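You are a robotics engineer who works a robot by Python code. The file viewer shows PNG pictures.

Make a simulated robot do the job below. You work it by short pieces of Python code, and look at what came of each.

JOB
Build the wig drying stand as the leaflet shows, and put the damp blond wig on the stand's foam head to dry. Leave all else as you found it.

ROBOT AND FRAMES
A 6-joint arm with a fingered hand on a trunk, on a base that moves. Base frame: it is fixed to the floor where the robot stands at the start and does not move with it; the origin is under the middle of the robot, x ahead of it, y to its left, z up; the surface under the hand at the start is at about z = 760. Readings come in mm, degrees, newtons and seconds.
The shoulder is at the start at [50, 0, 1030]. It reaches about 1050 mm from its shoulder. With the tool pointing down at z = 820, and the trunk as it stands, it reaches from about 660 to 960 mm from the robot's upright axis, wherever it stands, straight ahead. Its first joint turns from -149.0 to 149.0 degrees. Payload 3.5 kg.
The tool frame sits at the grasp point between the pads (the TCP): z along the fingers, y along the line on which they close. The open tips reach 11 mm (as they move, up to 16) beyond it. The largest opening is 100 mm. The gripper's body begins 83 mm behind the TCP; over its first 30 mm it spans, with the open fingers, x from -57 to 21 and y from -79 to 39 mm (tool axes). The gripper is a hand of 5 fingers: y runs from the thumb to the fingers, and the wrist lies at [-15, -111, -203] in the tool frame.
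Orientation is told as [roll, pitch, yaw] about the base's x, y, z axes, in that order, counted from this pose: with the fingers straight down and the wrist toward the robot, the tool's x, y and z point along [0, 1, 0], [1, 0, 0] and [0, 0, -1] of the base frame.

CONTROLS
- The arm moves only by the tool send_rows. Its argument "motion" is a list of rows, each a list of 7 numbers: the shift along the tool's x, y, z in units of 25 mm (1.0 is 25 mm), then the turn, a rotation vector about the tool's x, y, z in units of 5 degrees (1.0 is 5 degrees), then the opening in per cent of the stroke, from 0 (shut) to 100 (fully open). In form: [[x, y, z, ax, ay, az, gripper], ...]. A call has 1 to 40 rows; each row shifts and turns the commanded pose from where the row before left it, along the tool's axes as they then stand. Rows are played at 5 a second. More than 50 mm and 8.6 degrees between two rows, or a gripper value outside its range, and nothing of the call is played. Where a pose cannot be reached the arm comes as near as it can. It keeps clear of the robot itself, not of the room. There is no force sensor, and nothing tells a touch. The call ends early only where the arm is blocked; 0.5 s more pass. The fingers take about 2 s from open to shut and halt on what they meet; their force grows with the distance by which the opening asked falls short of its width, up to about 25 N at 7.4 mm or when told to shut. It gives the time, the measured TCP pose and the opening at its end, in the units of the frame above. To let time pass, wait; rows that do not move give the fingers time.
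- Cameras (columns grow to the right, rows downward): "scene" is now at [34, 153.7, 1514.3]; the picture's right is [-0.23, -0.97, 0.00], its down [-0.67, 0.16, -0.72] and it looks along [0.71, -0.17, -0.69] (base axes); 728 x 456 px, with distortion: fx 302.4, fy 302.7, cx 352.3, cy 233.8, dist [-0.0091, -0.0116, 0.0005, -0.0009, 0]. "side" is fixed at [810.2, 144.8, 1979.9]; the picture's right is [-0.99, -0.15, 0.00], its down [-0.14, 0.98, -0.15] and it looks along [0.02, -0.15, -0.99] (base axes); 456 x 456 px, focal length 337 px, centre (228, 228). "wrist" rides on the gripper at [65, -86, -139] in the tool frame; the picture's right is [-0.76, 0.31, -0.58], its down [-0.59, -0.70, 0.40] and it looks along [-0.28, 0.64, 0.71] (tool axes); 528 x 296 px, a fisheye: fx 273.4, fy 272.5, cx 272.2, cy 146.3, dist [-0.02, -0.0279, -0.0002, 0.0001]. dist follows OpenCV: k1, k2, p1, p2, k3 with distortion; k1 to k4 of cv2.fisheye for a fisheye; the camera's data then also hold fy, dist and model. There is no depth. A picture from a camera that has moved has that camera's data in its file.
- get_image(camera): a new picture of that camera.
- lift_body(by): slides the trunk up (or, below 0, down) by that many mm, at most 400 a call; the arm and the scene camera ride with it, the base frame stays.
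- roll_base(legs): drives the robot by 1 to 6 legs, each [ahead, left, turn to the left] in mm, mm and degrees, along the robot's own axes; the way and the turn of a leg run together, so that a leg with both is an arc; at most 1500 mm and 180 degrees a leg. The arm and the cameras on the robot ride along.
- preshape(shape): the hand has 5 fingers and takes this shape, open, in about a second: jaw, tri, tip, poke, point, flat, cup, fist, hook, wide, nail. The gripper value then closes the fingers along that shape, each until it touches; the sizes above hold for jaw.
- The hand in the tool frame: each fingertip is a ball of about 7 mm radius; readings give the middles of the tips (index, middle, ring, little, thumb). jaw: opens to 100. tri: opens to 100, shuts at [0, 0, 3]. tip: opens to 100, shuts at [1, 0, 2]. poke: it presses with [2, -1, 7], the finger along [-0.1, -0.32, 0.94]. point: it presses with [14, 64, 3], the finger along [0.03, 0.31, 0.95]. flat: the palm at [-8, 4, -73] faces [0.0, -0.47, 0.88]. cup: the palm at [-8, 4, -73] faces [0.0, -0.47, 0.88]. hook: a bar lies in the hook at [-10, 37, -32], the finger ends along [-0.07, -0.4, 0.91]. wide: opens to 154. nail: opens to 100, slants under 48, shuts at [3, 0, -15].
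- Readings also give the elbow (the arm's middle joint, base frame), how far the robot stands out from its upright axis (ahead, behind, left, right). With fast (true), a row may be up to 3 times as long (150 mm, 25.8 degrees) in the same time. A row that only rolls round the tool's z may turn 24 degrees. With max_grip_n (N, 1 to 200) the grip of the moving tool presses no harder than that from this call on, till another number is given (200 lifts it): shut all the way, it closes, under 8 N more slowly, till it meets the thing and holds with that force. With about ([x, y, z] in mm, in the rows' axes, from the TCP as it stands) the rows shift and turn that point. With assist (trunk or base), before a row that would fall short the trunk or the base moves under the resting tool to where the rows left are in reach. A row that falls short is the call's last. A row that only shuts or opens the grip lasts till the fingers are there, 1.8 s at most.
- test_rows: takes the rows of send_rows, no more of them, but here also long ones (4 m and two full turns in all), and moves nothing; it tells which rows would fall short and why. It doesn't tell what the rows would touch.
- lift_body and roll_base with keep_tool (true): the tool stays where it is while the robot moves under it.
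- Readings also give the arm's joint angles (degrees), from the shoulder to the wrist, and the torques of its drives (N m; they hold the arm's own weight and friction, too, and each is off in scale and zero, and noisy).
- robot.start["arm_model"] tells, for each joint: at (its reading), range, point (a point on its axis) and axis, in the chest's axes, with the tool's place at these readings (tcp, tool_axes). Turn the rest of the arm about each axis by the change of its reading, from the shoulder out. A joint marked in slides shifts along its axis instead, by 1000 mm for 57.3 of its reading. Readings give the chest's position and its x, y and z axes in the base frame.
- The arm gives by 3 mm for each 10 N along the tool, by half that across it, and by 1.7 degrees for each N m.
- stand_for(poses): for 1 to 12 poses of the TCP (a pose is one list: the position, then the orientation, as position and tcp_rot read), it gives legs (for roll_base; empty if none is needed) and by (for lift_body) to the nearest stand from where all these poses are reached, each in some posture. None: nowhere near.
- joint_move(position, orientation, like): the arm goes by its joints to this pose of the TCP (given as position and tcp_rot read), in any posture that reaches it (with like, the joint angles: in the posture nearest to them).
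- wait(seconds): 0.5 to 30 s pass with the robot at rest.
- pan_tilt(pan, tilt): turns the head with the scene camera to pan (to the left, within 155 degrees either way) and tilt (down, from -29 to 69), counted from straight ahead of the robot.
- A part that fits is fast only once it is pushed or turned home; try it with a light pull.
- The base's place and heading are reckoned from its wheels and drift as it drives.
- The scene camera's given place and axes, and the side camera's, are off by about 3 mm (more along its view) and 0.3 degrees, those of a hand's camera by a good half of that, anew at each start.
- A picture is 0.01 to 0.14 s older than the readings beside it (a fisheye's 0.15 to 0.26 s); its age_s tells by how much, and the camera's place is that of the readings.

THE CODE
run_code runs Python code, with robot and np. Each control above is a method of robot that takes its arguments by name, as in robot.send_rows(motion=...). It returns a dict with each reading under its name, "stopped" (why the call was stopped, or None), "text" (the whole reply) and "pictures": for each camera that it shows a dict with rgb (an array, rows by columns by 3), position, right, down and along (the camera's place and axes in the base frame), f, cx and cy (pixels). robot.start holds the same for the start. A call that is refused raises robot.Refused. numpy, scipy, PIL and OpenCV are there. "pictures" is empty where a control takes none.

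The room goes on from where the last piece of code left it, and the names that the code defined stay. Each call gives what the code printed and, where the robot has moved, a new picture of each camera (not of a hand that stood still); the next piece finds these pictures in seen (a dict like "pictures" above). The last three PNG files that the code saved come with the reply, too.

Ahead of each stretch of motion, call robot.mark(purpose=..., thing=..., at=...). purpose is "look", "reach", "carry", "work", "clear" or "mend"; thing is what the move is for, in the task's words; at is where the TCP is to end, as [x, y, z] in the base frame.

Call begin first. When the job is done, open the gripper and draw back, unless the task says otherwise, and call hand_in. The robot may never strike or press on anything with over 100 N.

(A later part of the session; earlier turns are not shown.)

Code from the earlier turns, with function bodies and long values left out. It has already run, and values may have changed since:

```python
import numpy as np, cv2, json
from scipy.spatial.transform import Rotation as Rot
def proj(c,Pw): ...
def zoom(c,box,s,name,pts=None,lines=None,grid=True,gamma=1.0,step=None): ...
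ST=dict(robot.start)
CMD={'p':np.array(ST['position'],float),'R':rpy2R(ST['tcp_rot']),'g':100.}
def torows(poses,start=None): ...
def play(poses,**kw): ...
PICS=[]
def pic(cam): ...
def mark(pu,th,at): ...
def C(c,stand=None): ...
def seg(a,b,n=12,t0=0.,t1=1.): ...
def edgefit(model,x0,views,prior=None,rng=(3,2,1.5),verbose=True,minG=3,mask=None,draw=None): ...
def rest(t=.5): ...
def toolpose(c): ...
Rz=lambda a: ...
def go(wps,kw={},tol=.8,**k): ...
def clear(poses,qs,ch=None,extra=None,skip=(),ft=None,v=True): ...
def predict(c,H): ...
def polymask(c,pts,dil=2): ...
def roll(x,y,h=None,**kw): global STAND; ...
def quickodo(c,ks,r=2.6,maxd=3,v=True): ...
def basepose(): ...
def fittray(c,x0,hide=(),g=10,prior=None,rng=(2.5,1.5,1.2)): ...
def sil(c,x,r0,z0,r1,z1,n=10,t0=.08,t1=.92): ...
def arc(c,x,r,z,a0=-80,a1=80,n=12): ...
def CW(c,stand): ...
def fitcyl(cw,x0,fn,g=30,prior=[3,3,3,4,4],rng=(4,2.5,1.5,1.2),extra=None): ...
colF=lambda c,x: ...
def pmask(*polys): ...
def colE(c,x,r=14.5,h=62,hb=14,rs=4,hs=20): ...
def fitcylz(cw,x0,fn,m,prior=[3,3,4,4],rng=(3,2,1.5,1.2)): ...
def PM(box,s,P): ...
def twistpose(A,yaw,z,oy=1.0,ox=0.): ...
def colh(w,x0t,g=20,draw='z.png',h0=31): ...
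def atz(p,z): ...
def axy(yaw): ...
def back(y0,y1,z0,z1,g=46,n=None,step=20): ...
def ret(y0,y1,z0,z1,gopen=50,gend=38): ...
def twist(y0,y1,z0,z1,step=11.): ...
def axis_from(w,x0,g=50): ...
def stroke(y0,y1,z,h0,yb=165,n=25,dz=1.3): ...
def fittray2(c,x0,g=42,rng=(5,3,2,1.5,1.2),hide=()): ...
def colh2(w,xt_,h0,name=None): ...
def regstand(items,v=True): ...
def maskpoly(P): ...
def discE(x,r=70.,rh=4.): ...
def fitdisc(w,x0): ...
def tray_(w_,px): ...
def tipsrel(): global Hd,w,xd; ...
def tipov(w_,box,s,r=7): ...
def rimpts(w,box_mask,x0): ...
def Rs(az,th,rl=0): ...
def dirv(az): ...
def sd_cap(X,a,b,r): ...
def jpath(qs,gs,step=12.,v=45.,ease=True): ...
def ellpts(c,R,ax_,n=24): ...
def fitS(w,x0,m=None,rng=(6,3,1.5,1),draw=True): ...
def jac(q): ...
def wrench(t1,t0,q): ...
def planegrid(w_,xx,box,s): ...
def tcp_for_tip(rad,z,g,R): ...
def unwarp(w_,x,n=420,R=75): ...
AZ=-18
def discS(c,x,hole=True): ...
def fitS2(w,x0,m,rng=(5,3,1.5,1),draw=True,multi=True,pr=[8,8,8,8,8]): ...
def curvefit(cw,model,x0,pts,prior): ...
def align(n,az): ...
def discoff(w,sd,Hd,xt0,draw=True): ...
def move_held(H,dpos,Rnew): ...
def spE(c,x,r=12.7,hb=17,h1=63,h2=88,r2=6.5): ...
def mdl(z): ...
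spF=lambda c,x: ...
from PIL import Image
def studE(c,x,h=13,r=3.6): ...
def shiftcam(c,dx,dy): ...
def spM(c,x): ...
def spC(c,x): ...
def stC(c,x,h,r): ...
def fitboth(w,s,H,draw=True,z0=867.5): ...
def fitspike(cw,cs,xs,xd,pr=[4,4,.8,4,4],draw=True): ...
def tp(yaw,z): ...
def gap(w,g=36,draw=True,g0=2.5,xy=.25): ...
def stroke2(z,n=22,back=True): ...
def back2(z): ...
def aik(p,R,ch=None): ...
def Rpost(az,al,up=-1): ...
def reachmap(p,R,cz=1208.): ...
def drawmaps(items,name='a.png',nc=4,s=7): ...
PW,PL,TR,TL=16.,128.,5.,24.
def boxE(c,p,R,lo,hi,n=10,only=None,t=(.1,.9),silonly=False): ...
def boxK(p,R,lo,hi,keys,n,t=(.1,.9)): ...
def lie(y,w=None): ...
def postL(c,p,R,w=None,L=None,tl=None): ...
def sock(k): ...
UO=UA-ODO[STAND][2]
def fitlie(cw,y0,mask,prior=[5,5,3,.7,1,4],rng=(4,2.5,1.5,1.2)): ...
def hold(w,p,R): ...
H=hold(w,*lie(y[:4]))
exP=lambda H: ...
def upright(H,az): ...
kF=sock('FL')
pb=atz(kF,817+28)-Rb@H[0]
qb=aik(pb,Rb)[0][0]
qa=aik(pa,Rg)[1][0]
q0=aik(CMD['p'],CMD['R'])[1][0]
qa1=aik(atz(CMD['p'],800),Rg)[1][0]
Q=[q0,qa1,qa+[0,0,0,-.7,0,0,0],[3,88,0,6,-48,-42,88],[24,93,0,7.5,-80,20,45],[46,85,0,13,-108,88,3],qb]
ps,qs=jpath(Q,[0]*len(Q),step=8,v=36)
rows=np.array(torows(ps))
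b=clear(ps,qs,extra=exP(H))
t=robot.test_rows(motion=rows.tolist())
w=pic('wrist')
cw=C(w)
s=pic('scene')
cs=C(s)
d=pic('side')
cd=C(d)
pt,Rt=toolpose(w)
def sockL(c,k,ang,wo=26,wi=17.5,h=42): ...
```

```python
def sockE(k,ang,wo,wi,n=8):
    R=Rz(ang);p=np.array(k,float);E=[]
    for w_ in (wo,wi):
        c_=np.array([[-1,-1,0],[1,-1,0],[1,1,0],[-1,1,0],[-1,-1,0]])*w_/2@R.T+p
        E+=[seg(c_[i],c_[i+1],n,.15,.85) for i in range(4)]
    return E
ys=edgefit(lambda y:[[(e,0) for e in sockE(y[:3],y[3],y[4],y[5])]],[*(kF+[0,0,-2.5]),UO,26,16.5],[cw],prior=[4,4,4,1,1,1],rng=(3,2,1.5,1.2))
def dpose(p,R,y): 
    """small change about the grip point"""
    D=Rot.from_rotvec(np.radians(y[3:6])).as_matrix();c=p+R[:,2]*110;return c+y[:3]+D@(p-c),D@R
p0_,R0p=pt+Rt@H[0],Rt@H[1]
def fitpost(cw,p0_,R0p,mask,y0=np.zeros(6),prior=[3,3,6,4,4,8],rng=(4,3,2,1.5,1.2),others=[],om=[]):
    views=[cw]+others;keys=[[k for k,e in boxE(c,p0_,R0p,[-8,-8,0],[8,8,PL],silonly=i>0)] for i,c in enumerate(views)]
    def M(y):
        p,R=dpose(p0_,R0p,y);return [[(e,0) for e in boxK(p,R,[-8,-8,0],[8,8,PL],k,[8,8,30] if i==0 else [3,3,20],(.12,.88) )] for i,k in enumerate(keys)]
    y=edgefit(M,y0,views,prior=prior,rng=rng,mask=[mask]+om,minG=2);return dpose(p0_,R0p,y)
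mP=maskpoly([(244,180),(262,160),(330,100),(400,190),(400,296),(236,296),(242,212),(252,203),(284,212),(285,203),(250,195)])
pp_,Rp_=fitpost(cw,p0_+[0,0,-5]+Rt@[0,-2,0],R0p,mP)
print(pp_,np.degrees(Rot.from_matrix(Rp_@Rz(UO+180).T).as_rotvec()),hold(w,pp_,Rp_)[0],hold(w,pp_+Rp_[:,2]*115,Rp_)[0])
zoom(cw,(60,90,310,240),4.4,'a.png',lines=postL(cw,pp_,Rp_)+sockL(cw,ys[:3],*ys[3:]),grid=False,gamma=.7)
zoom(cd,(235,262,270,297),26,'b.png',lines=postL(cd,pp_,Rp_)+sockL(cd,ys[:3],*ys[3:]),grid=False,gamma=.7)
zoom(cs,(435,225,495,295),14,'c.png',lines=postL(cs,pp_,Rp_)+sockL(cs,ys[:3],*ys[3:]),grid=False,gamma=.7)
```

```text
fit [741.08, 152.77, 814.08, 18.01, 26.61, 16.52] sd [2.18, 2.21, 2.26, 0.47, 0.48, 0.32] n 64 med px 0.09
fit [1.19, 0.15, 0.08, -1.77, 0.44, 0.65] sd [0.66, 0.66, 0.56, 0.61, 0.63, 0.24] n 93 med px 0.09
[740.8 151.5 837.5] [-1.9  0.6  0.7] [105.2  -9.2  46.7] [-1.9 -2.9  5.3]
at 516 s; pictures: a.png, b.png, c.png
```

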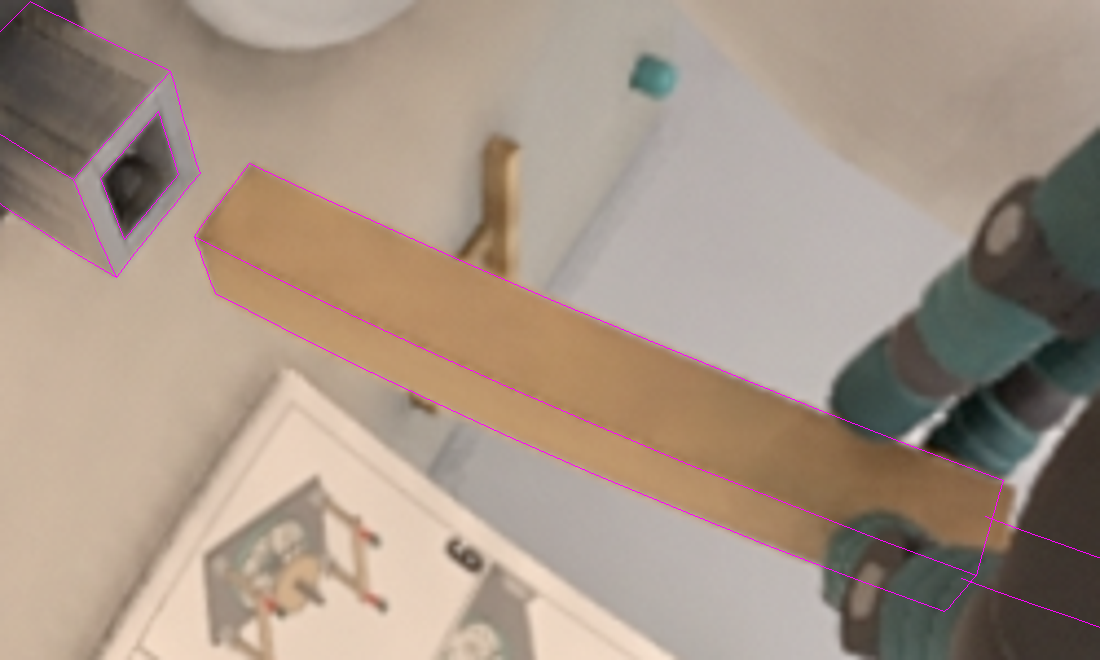

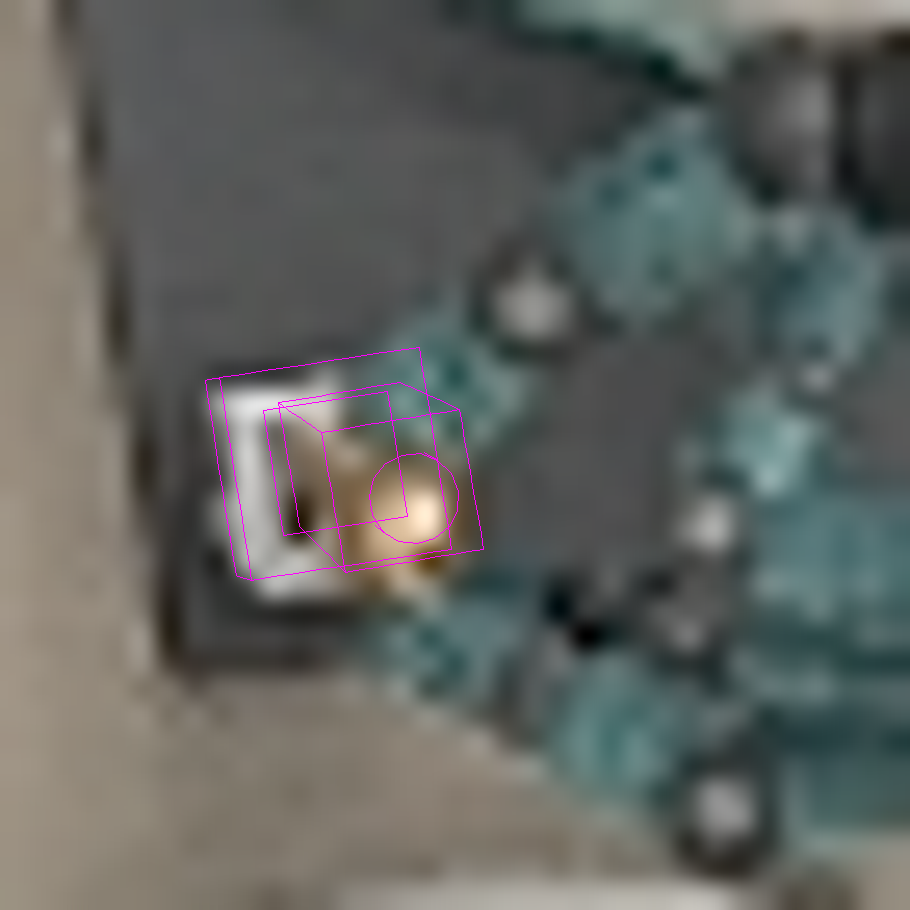

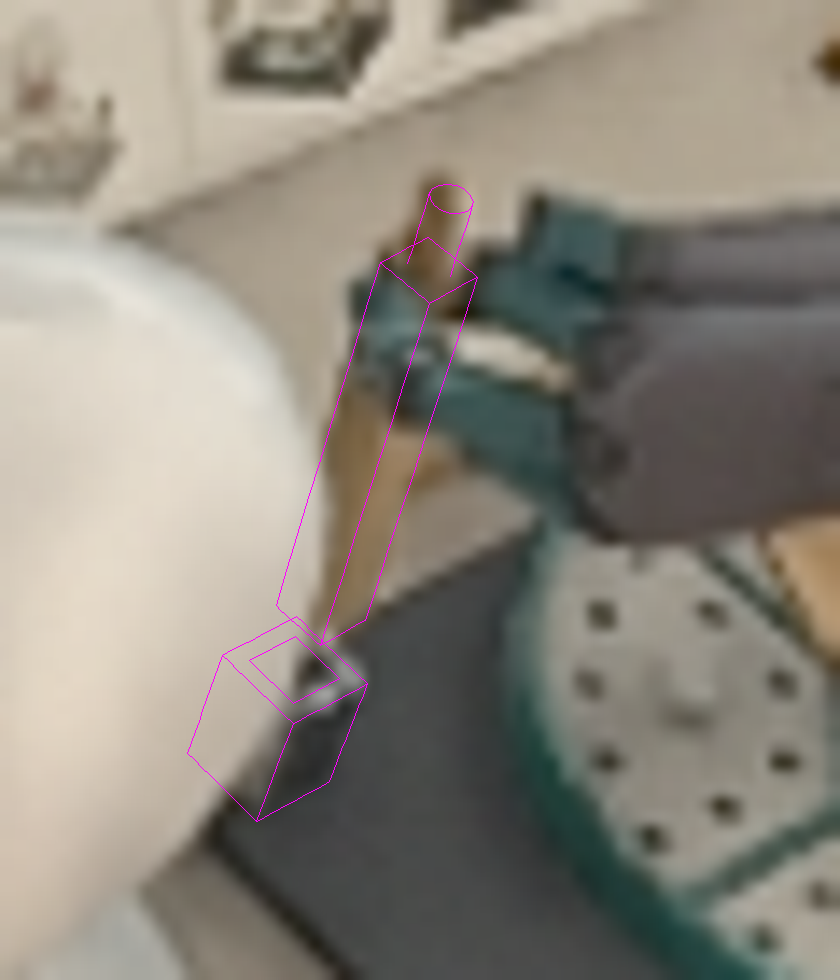

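```python
ws=[c for c in PICS if c['cam']=='wrist' and 405<c['st']['time_s']<490 and abs(c['st']['tcp_rot'][2]-42)<3];print(len(ws))
res=[]
for c in ws[-6:]:
    cc=C(c);res.append(edgefit(lambda y:[[(e,0) for e in sockE([y[0],y[1],815.5],y[2],y[3],y[4])]],[*kF[:2],UO,26.5,16.5],[cc],prior=[4,4,1,1,1],rng=(4,3,2,1.5,1.2)))
print(np.mean(res,0))
mP=maskpoly([(244,180),(262,160),(330,100),(400,190),(400,296),(236,296),(242,212),(252,203),(284,216),(294,216),(294,200),(284,201),(250,195)])
pp_,Rp_=fitpost(cw,pp_,Rp_,mP)
print(pp_,np.degrees(Rot.from_matrix(Rp_@Rz(UO+180).T).as_rotvec()),hold(w,pp_,Rp_)[0],hold(w,pp_+Rp_[:,2]*115,Rp_)[0])
print(pt,ST['position'])
```

```text
7
fit [740.21, 156.35, 18.13, 26.95, 16.44] sd [0.1, 0.09, 0.6, 0.19, 0.17] n 63 med px 0.10
fit [738.72, 153.47, 17.97, 16.33, 16.33] sd [0.09, 0.08, 0.7, 0.17, 0.17] n 64 med px 0.09
fit [739.64, 155.72, 18.43, 26.66, 16.4] sd [0.11, 0.08, 0.62, 0.2, 0.17] n 60 med px 0.10
fit [739.21, 153.99, 18.72, 26.53, 16.41] sd [0.1, 0.1, 0.69, 0.21, 0.18] n 60 med px 0.13
fit [739.0, 153.76, 18.23, 26.62, 16.23] sd [0.1, 0.08, 0.6, 0.18, 0.17] n 63 med px 0.11
fit [739.52, 155.17, 18.24, 26.76, 16.54] sd [0.1, 0.09, 0.61, 0.19, 0.18] n 62 med px 0.12
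[739.4 154.7  18.3  25.   16.4]
fit [0.22, 0.27, 2.04, -1.49, 1.48, 0.17] sd [0.7, 0.7, 0.17, 0.54, 0.56, 0.26] n 98 med px 0.16
[738.2 148.9 839.7] [-3.4  2.1  0.9] [104.4 -10.8  42.8] [-3.9 -2.5  5. ]
[735.7 156.3 952.7] [735.6, 155.5, 954.8]
at 516 s; pictures: none, as the robot has not moved
```

```python
Rp_=Rot.from_rotvec(np.radians([-2.6,1.3,.8])).as_matrix()@Rz(UO+180);pp_=np.array([739.7,150.4,838.7])
H=hold(w,pp_,Rp_)
Rn=Rz(UO+180)@Rp_.T@CMD['R'];pn=move_held(H,[1.9,2.9,-21],Rn)
r=go([(pn,Rn,0)],v=10)
w=pic('wrist');cw=C(w);s=pic('scene');cs=C(s);d=pic('side');cd=C(d);print(ST['fingertips'])
pt,Rt=toolpose(w);print(pt)
zoom(cw,(80,100,160,180),13,'a.png',grid=True,gamma=.7,lines=postL(cw,pt+Rt@H[0],Rt@H[1])+sockL(cw,[741.6,153.3,813.5],UO,26.7,16.4))
zoom(cw,(60,90,310,240),4.4,'b.png',grid=False,gamma=.7)
zoom(cd,(235,262,270,297),26,'c.png',grid=False,gamma=.7)
```

```text
t 516.8 stop None pos [736.8 154.9 933.2] rot [-70.0, -3.8, 108.1] w 7.1 | err [0.9 1.9 0.1] [0.1 0.  0.2] q [50.9, 74.1, 0.0, 14.3, -108.1, 102.6, -4.5] base [96.8, 523.2, 0.8] chz 1208.5
[[8.5, 11.0, 3.2], [-9.0, 10.8, 4.6], [-22.1, -19.9, -55.4], [-31.2, -16.6, -60.8], [0.6, -11.8, 3.8]]
[735.3 154.3 932.3]
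at 517 s; pictures: scene, wrist, side, a.png, b.png, c.png
```

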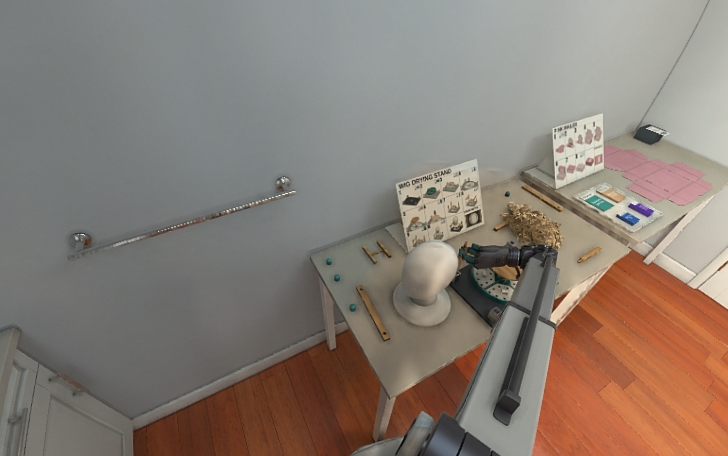

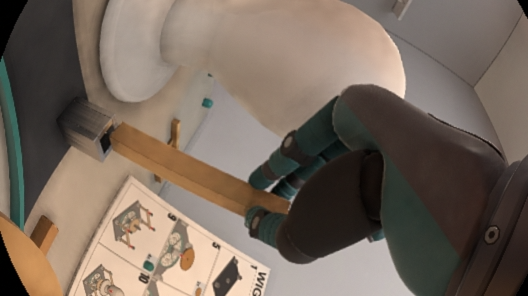

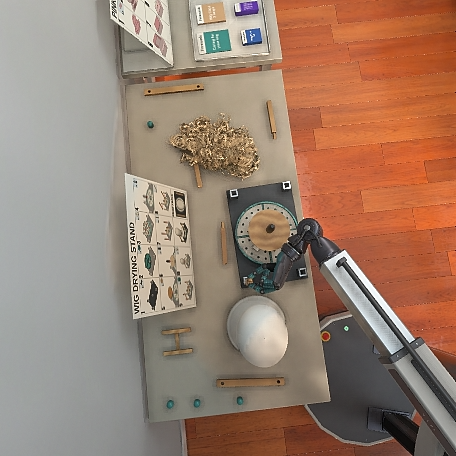

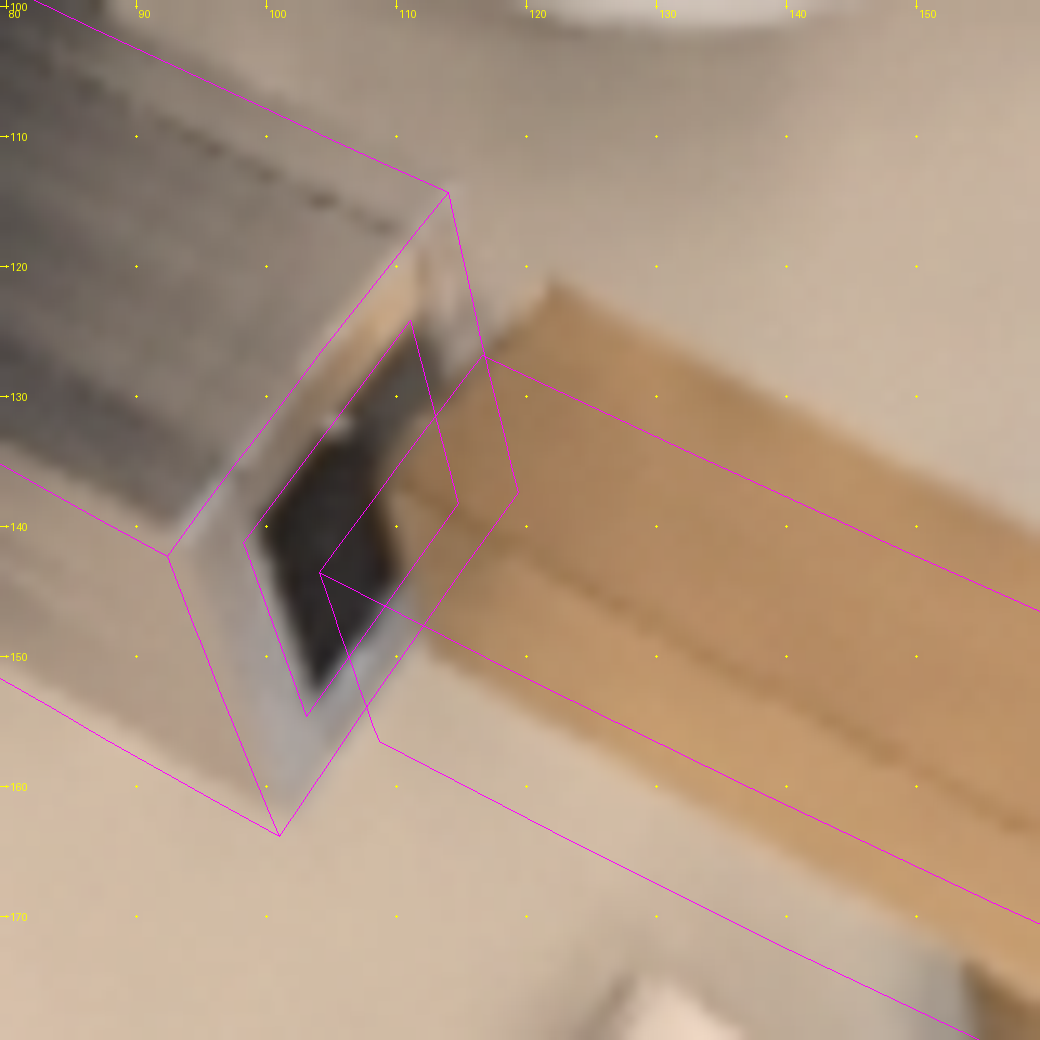

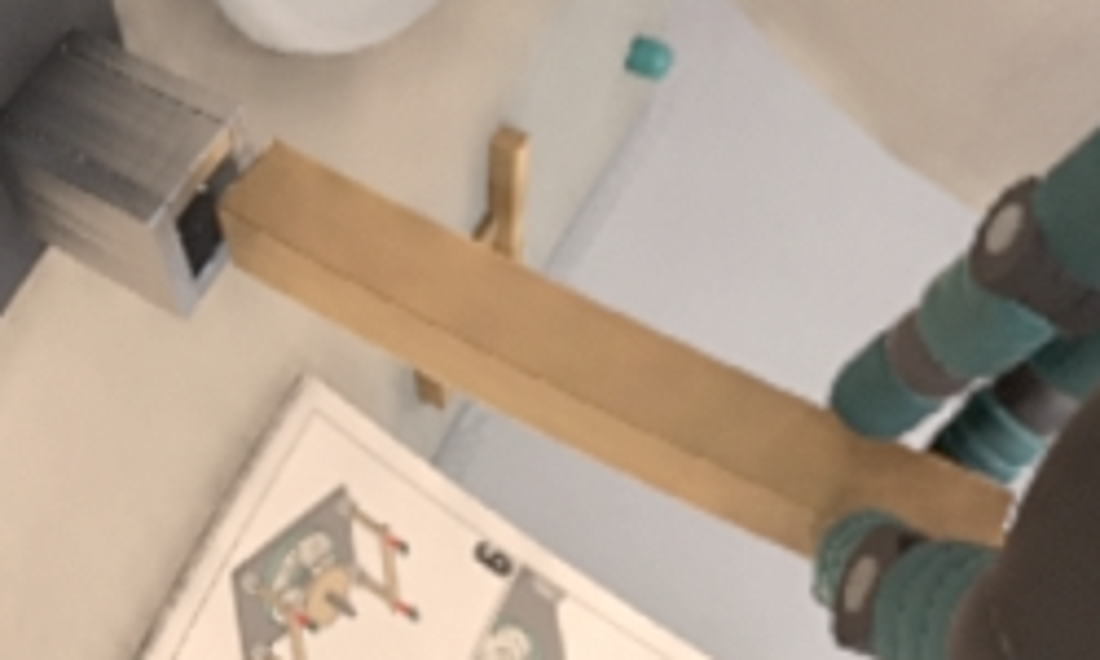

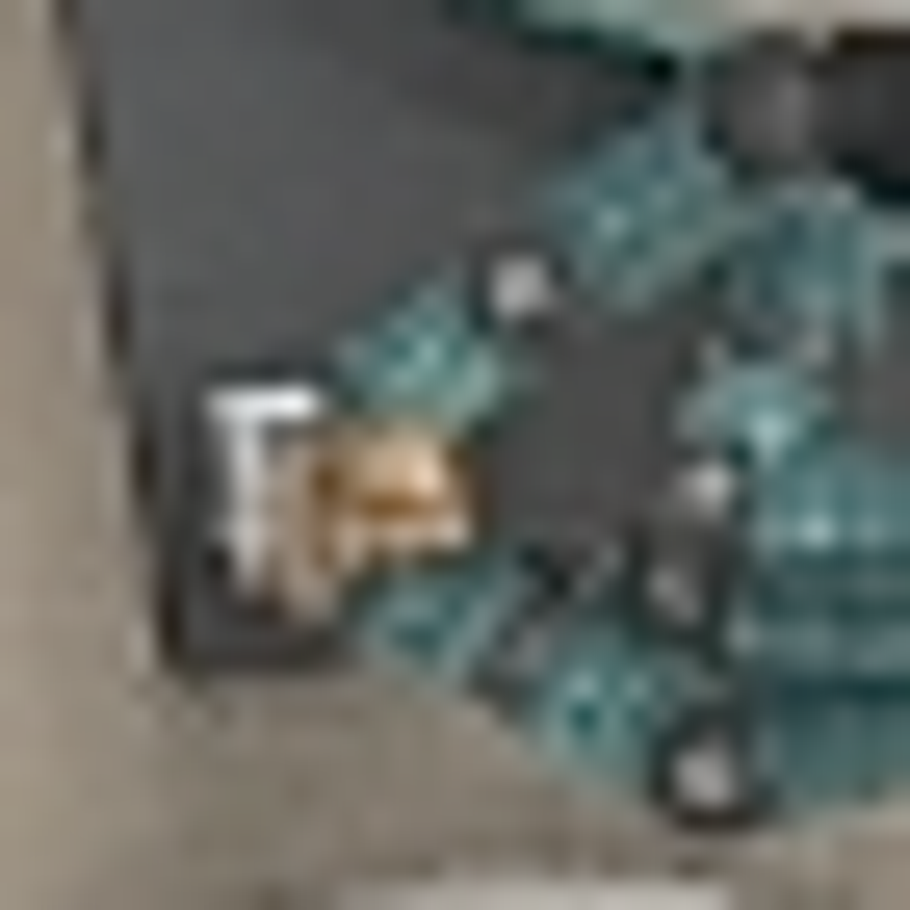

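```python
def fitsock(cw,k0,pP,RP,z0=None,prior=[4,4,1.,.5]):
    m=polymask(cw,pP+np.array([[a,b,z_] for a in(-8,8) for b in(-8,8) for z_ in (0,60)])@RP.T,2)
    y=edgefit(lambda y:[[(e,0) for e in sockE(y[:3],y[3],26.7,16.4)]],[*k0,UO],[cw],prior=prior,rng=(3,2,1.5,1.2),mask=[m]);return y
p0_,R0p=pt+Rt@H[0],Rt@H[1]
pp_,Rp_=fitpost(cw,p0_,R0p,mP,y0=[0,0,0,2.5,-2,0],rng=(5,4,3,2,1.5,1.2))
ys=fitsock(cw,[741.6,153.3,814],pp_,Rp_)
print(pp_,np.degrees(Rot.from_matrix(Rp_@Rz(UO+180).T).as_rotvec()),hold(w,pp_,Rp_)[0],hold(w,pp_+Rp_[:,2]*115,Rp_)[0])
zoom(cw,(60,90,310,240),4.4,'a.png',lines=postL(cw,pp_,Rp_)+sockL(cw,ys[:3],ys[3],26.7,16.4),grid=False,gamma=.7)
zoom(cd,(235,262,270,297),26,'b.png',lines=postL(cd,pp_,Rp_)+sockL(cd,ys[:3],ys[3],26.7,16.4),grid=False,gamma=.7)
zoom(cs,(435,225,495,295),14,'c.png',lines=postL(cs,pp_,Rp_)+sockL(cs,ys[:3],ys[3],26.7,16.4),grid=False,gamma=.7)
```

```text
fit [0.35, 0.47, 1.62, 1.51, 2.51, 0.65] sd [0.79, 0.75, 0.23, 0.59, 0.62, 0.26] n 98 med px 0.18
fit [740.44, 153.7, 814.1, 17.93] sd [0.77, 0.74, 0.6, 0.48] n 42 med px 0.21
[737.5 157.5 820. ] [1.8 2.4 0.7] [104.3  -5.2  41.4] [-4.8 -2.5  5.3]
at 517 s; pictures: a.png, b.png, c.png
```

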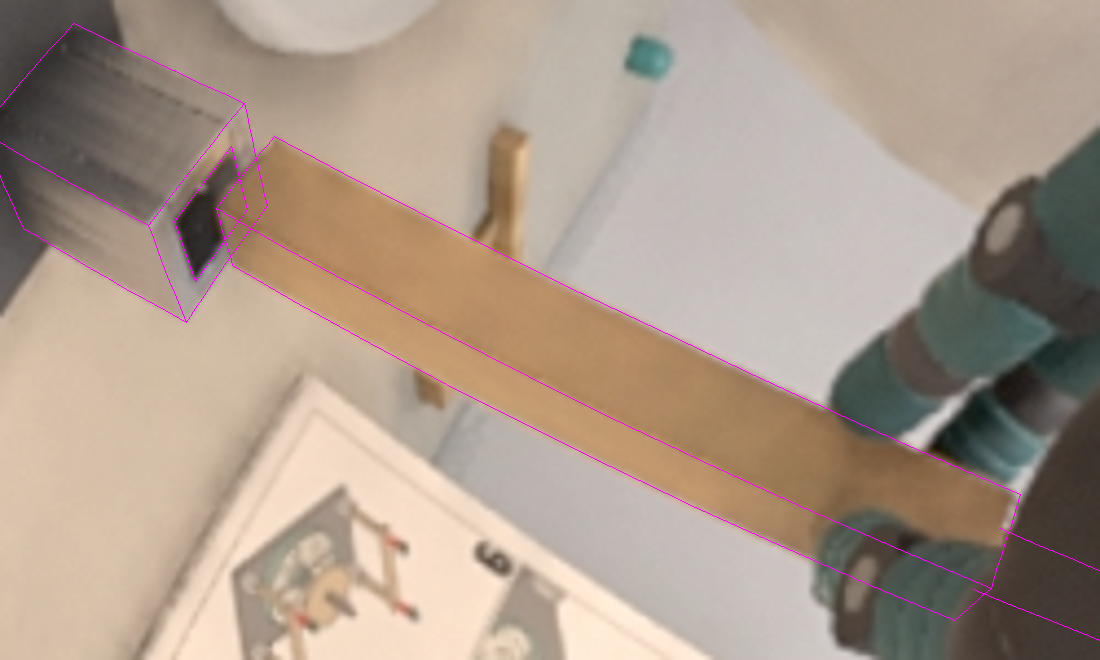

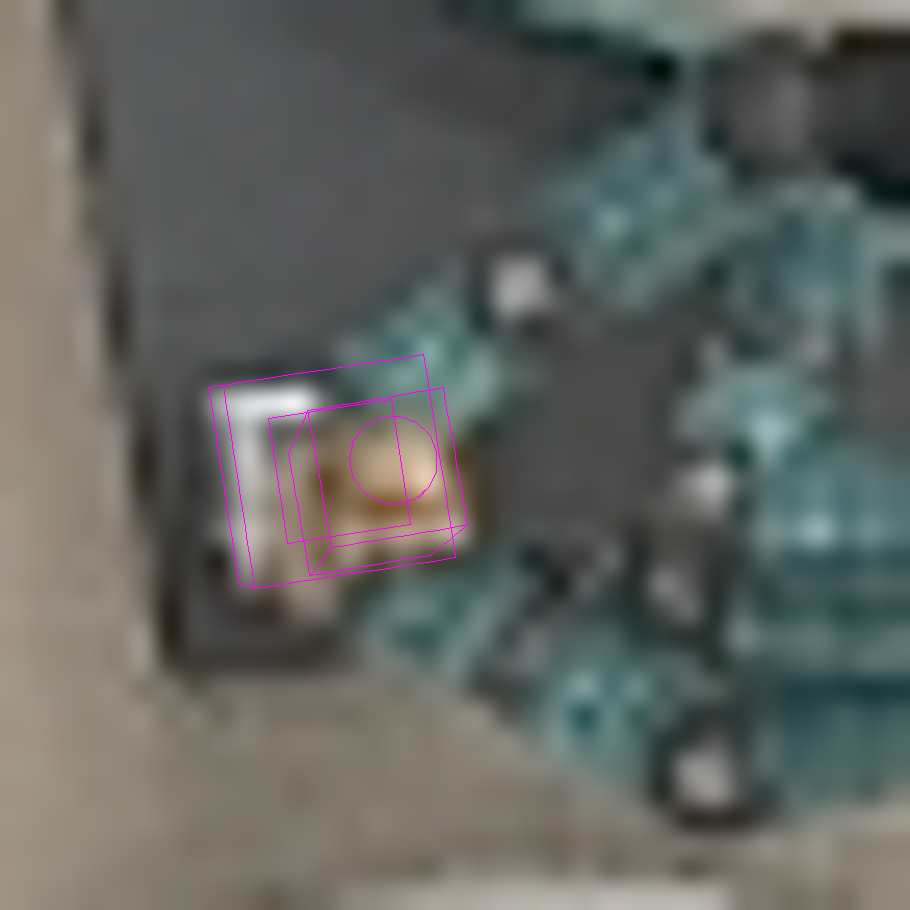

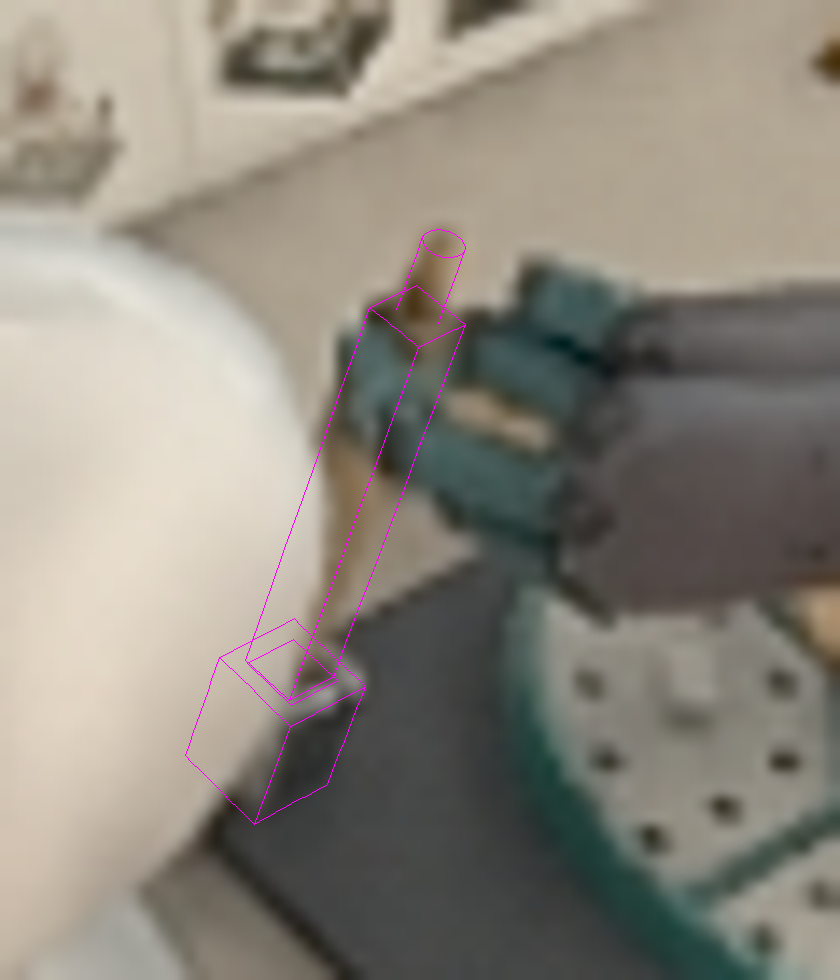

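```python
mP=maskpoly([(244,180),(262,160),(330,100),(400,190),(400,296),(236,296),(242,212),(252,203),(284,212),(285,203),(250,195)])
def look(draw=True,y0=np.zeros(6),k0=None,rng=(5,4,3,2,1.5,1.2),prior=[2,2,4,3,3,6]):
    global w,cw,s,cs,d,cd,pp_,Rp_,ys,H
    w=pic('wrist');cw=C(w);s=pic('scene');cs=C(s);d=pic('side');cd=C(d);pt,Rt=toolpose(w)
    pp_,Rp_=fitpost(cw,pt+Rt@H[0],Rt@H[1],mP,y0=y0,rng=rng,prior=prior)
    ys=fitsock(cw,KS if k0 is None else k0,pp_,Rp_);H=hold(w,pp_,Rp_)
    print('tips',ST['fingertips'],'\nfoot-socket',(pp_-ys[:3]).round(1),'tilt',np.degrees(Rot.from_matrix(Rp_@Rz(AZ+180).T).as_rotvec()).round(1),'H',H[0],hold(w,pp_+Rp_[:,2]*115,Rp_)[0])
    if draw:
        L=lambda c:postL(c,pp_,Rp_)+sockL(c,ys[:3],ys[3],26.7,16.4)
        q=proj(cw,ys[:3])[0].round();zoom(cw,(q[0]-30,q[1]-35,q[0]+50,q[1]+35),13,'a.png',lines=L(cw),grid=False,gamma=.7)
        q=proj(cd,ys[:3]+[0,0,60])[0].round();i1=zoom(cd,(q[0]-16,q[1]-16,q[0]+16,q[1]+16),18,None,lines=L(cd),grid=False,gamma=.7);i2=zoom(cd,(q[0]-16,q[1]-16,q[0]+16,q[1]+16),18,None,grid=False,gamma=.7)
        im=Image.new('RGB',(1152,576));im.paste(i1,(0,0));im.paste(i2,(576,0));im.save('b.png')
        q=proj(cs,ys[:3]+[0,0,60])[0].round();i1=zoom(cs,(q[0]-20,q[1]-30,q[0]+20,q[1]+30),14,None,lines=L(cs),grid=False,gamma=.7);i2=zoom(cs,(q[0]-20,q[1]-30,q[0]+20,q[1]+30),14,None,grid=False,gamma=.7)
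        im=Image.new('RGB',(1120,840));im.paste(i1,(0,0));im.paste(i2,(560,0));im.save('c.png')
AZ=UO;KS=np.array([740.4,153.7,814.1])
pp_,Rp_=fitpost(cw,pp_,Rp_,mP,prior=[2,2,4,3,3,6]);print(pp_,np.degrees(Rot.from_matrix(Rp_@Rz(UO+180).T).as_rotvec()))
H=hold(w,pp_,Rp_)
Rn=Rot.from_rotvec(np.radians([-2.2,-.3,-.6])).as_matrix()@CMD['R'];pn=move_held(H,[.6,-5.8,-1],Rn)
r=go([(pn,Rn,0)],v=3,w=1)
look()
```

```text
fit [-0.21, 0.01, -2.93, 1.94, -1.95, -0.37] sd [0.65, 0.61, 0.61, 0.62, 0.63, 0.25] n 94 med px 0.10
[741.1 161.3 817.1] [3.8 0.5 0.4]
t 518.1 stop None pos [737.2 152.9 930.7] rot [-69.5, -1.5, 107.6] w 7.2 | err [ 1.3  1.2 -1.5] [-0.   0.1  0.3] q [50.8, 74.4, 0.0, 14.1, -109.7, 101.2, -5.8] base [96.8, 523.2, 0.8] chz 1208.5
fit [0.19, 0.28, 1.38, -0.28, 0.53, 0.2] sd [0.65, 0.62, 0.57, 0.62, 0.64, 0.26] n 93 med px 0.10
fit [741.38, 153.31, 814.2, 18.05] sd [0.76, 0.72, 0.62, 0.43] n 35 med px 0.14
tips [[8.5, 11.0, 3.2], [-9.0, 10.8, 4.6], [-22.1, -19.9, -55.4], [-31.2, -16.6, -60.8], [-0.5, -11.7, 2.5]] 
foot-socket [-0.3  1.1  2.3] tilt [1.1 0.9 0. ] H [104.6  -2.9  45.4] [-3.3 -2.5  5.7]
at 518 s; pictures: scene, wrist, side, a.png, b.png, c.png
```

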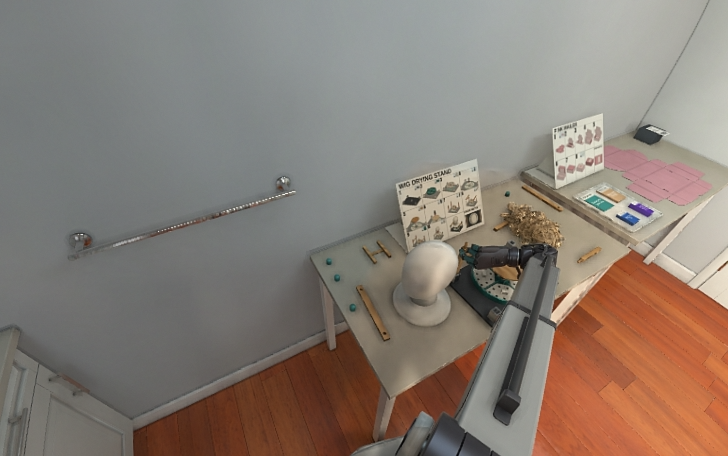

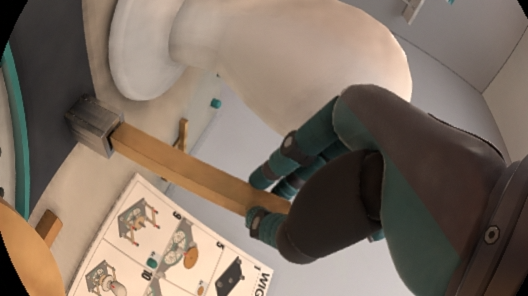

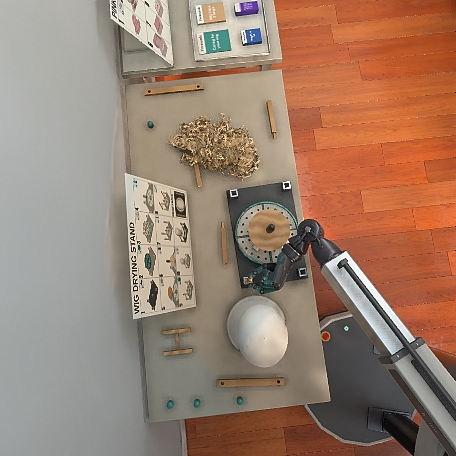

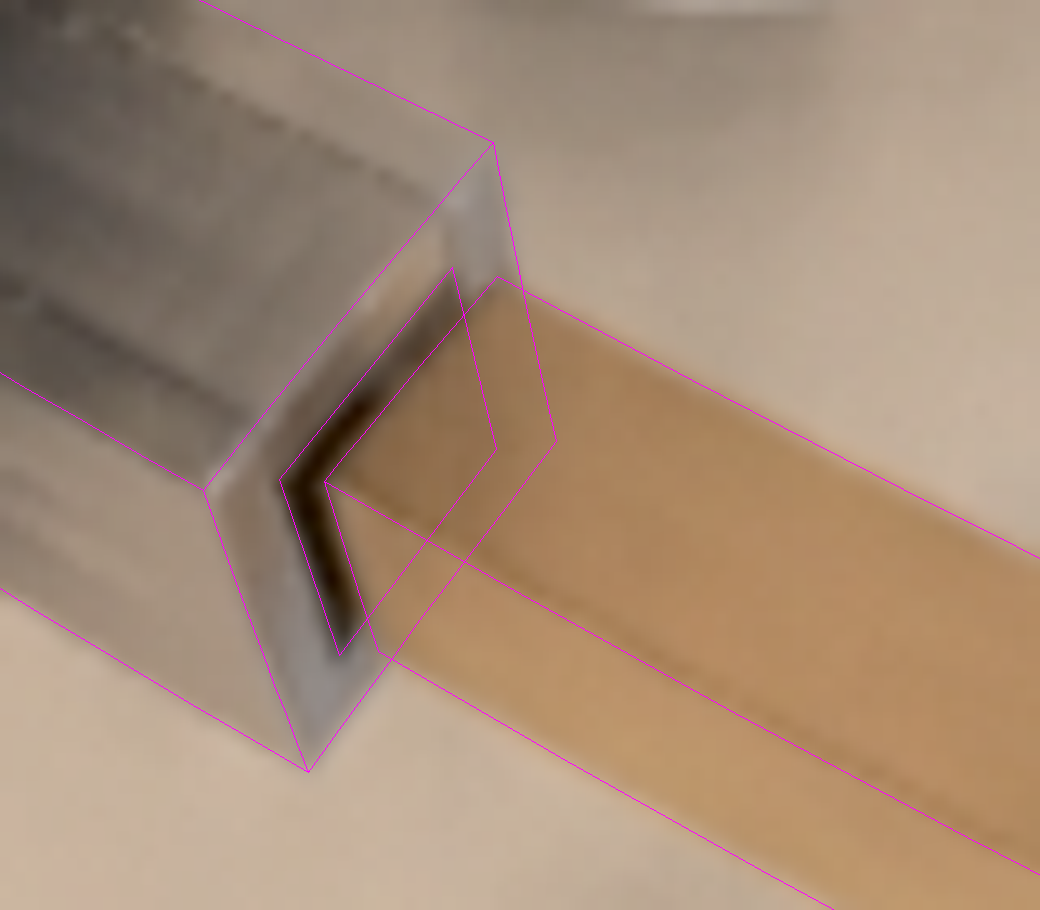

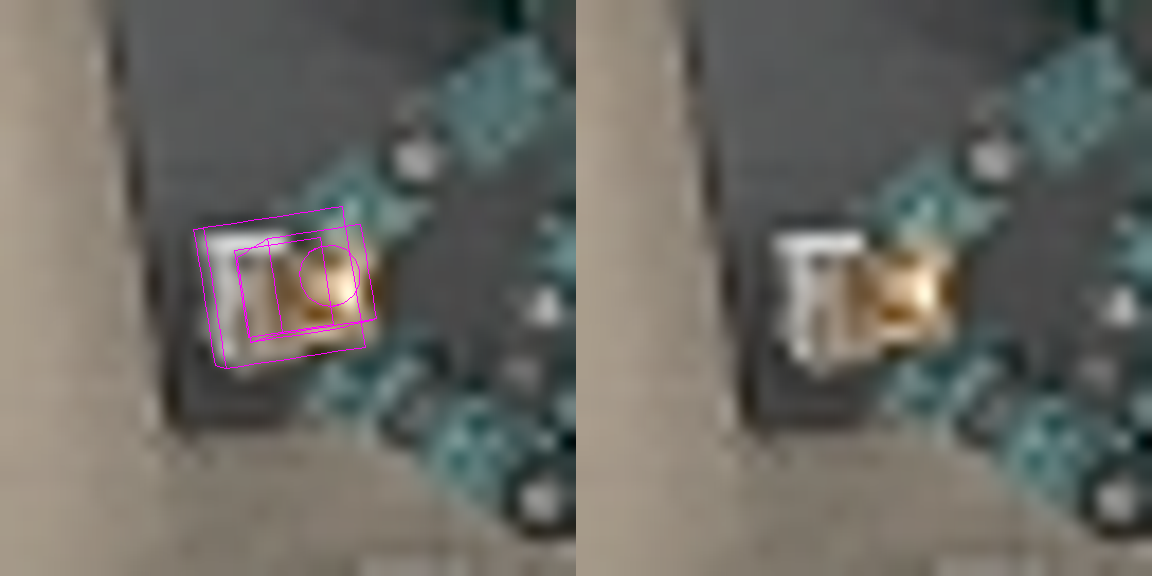

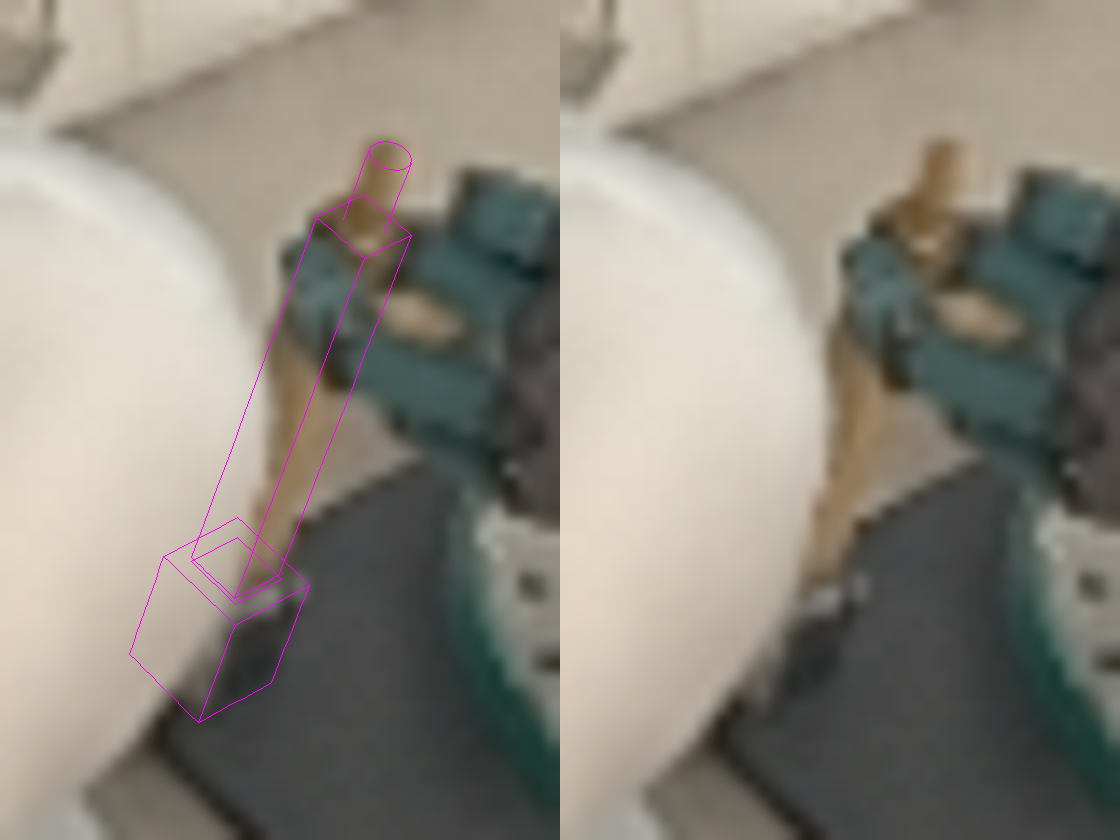

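```python
p=CMD['p'].copy();R=CMD['R'].copy();t0=ST['joint torques']
r=play([(p+[.3,-1.2,0],R,0),(p+[.3,-1.2,-1],R,0),(p+[.3,-1.2,-3],R,0),(p+[.3,-1.2,-5.5],R,0)])
look()
```

```text
t 519.2 stop None pos [737.9 151.9 926.3] rot [-69.5, -1.5, 107.5] w 6.8 | err [ 1.7  1.4 -0.4] [-0.   0.1  0.2] q [50.8, 74.0, 0.0, 14.2, -109.7, 101.0, -6.1] base [96.8, 523.2, 0.8] chz 1208.5
fit [-0.03, 0.24, -0.24, -0.69, 0.63, 0.28] sd [0.69, 0.66, 0.57, 0.67, 0.69, 0.25] n 86 med px 0.10
fit [739.57, 155.21, 814.17, 18.14] sd [1.09, 1.32, 0.92, 0.5] n 5 med px 0.05
tips [[8.5, 11.0, 3.2], [-8.6, 11.7, 3.8], [-22.1, -19.9, -55.4], [-31.2, -16.6, -60.8], [-0.5, -11.7, 2.5]] 
foot-socket [ 1.5 -3.4 -4.6] tilt [0.4 1.5 0.3] H [105.4  -3.6  44. ] [-3.1 -2.2  5.9]
at 519 s; pictures: scene, wrist, side, a.png, b.png, c.png
```

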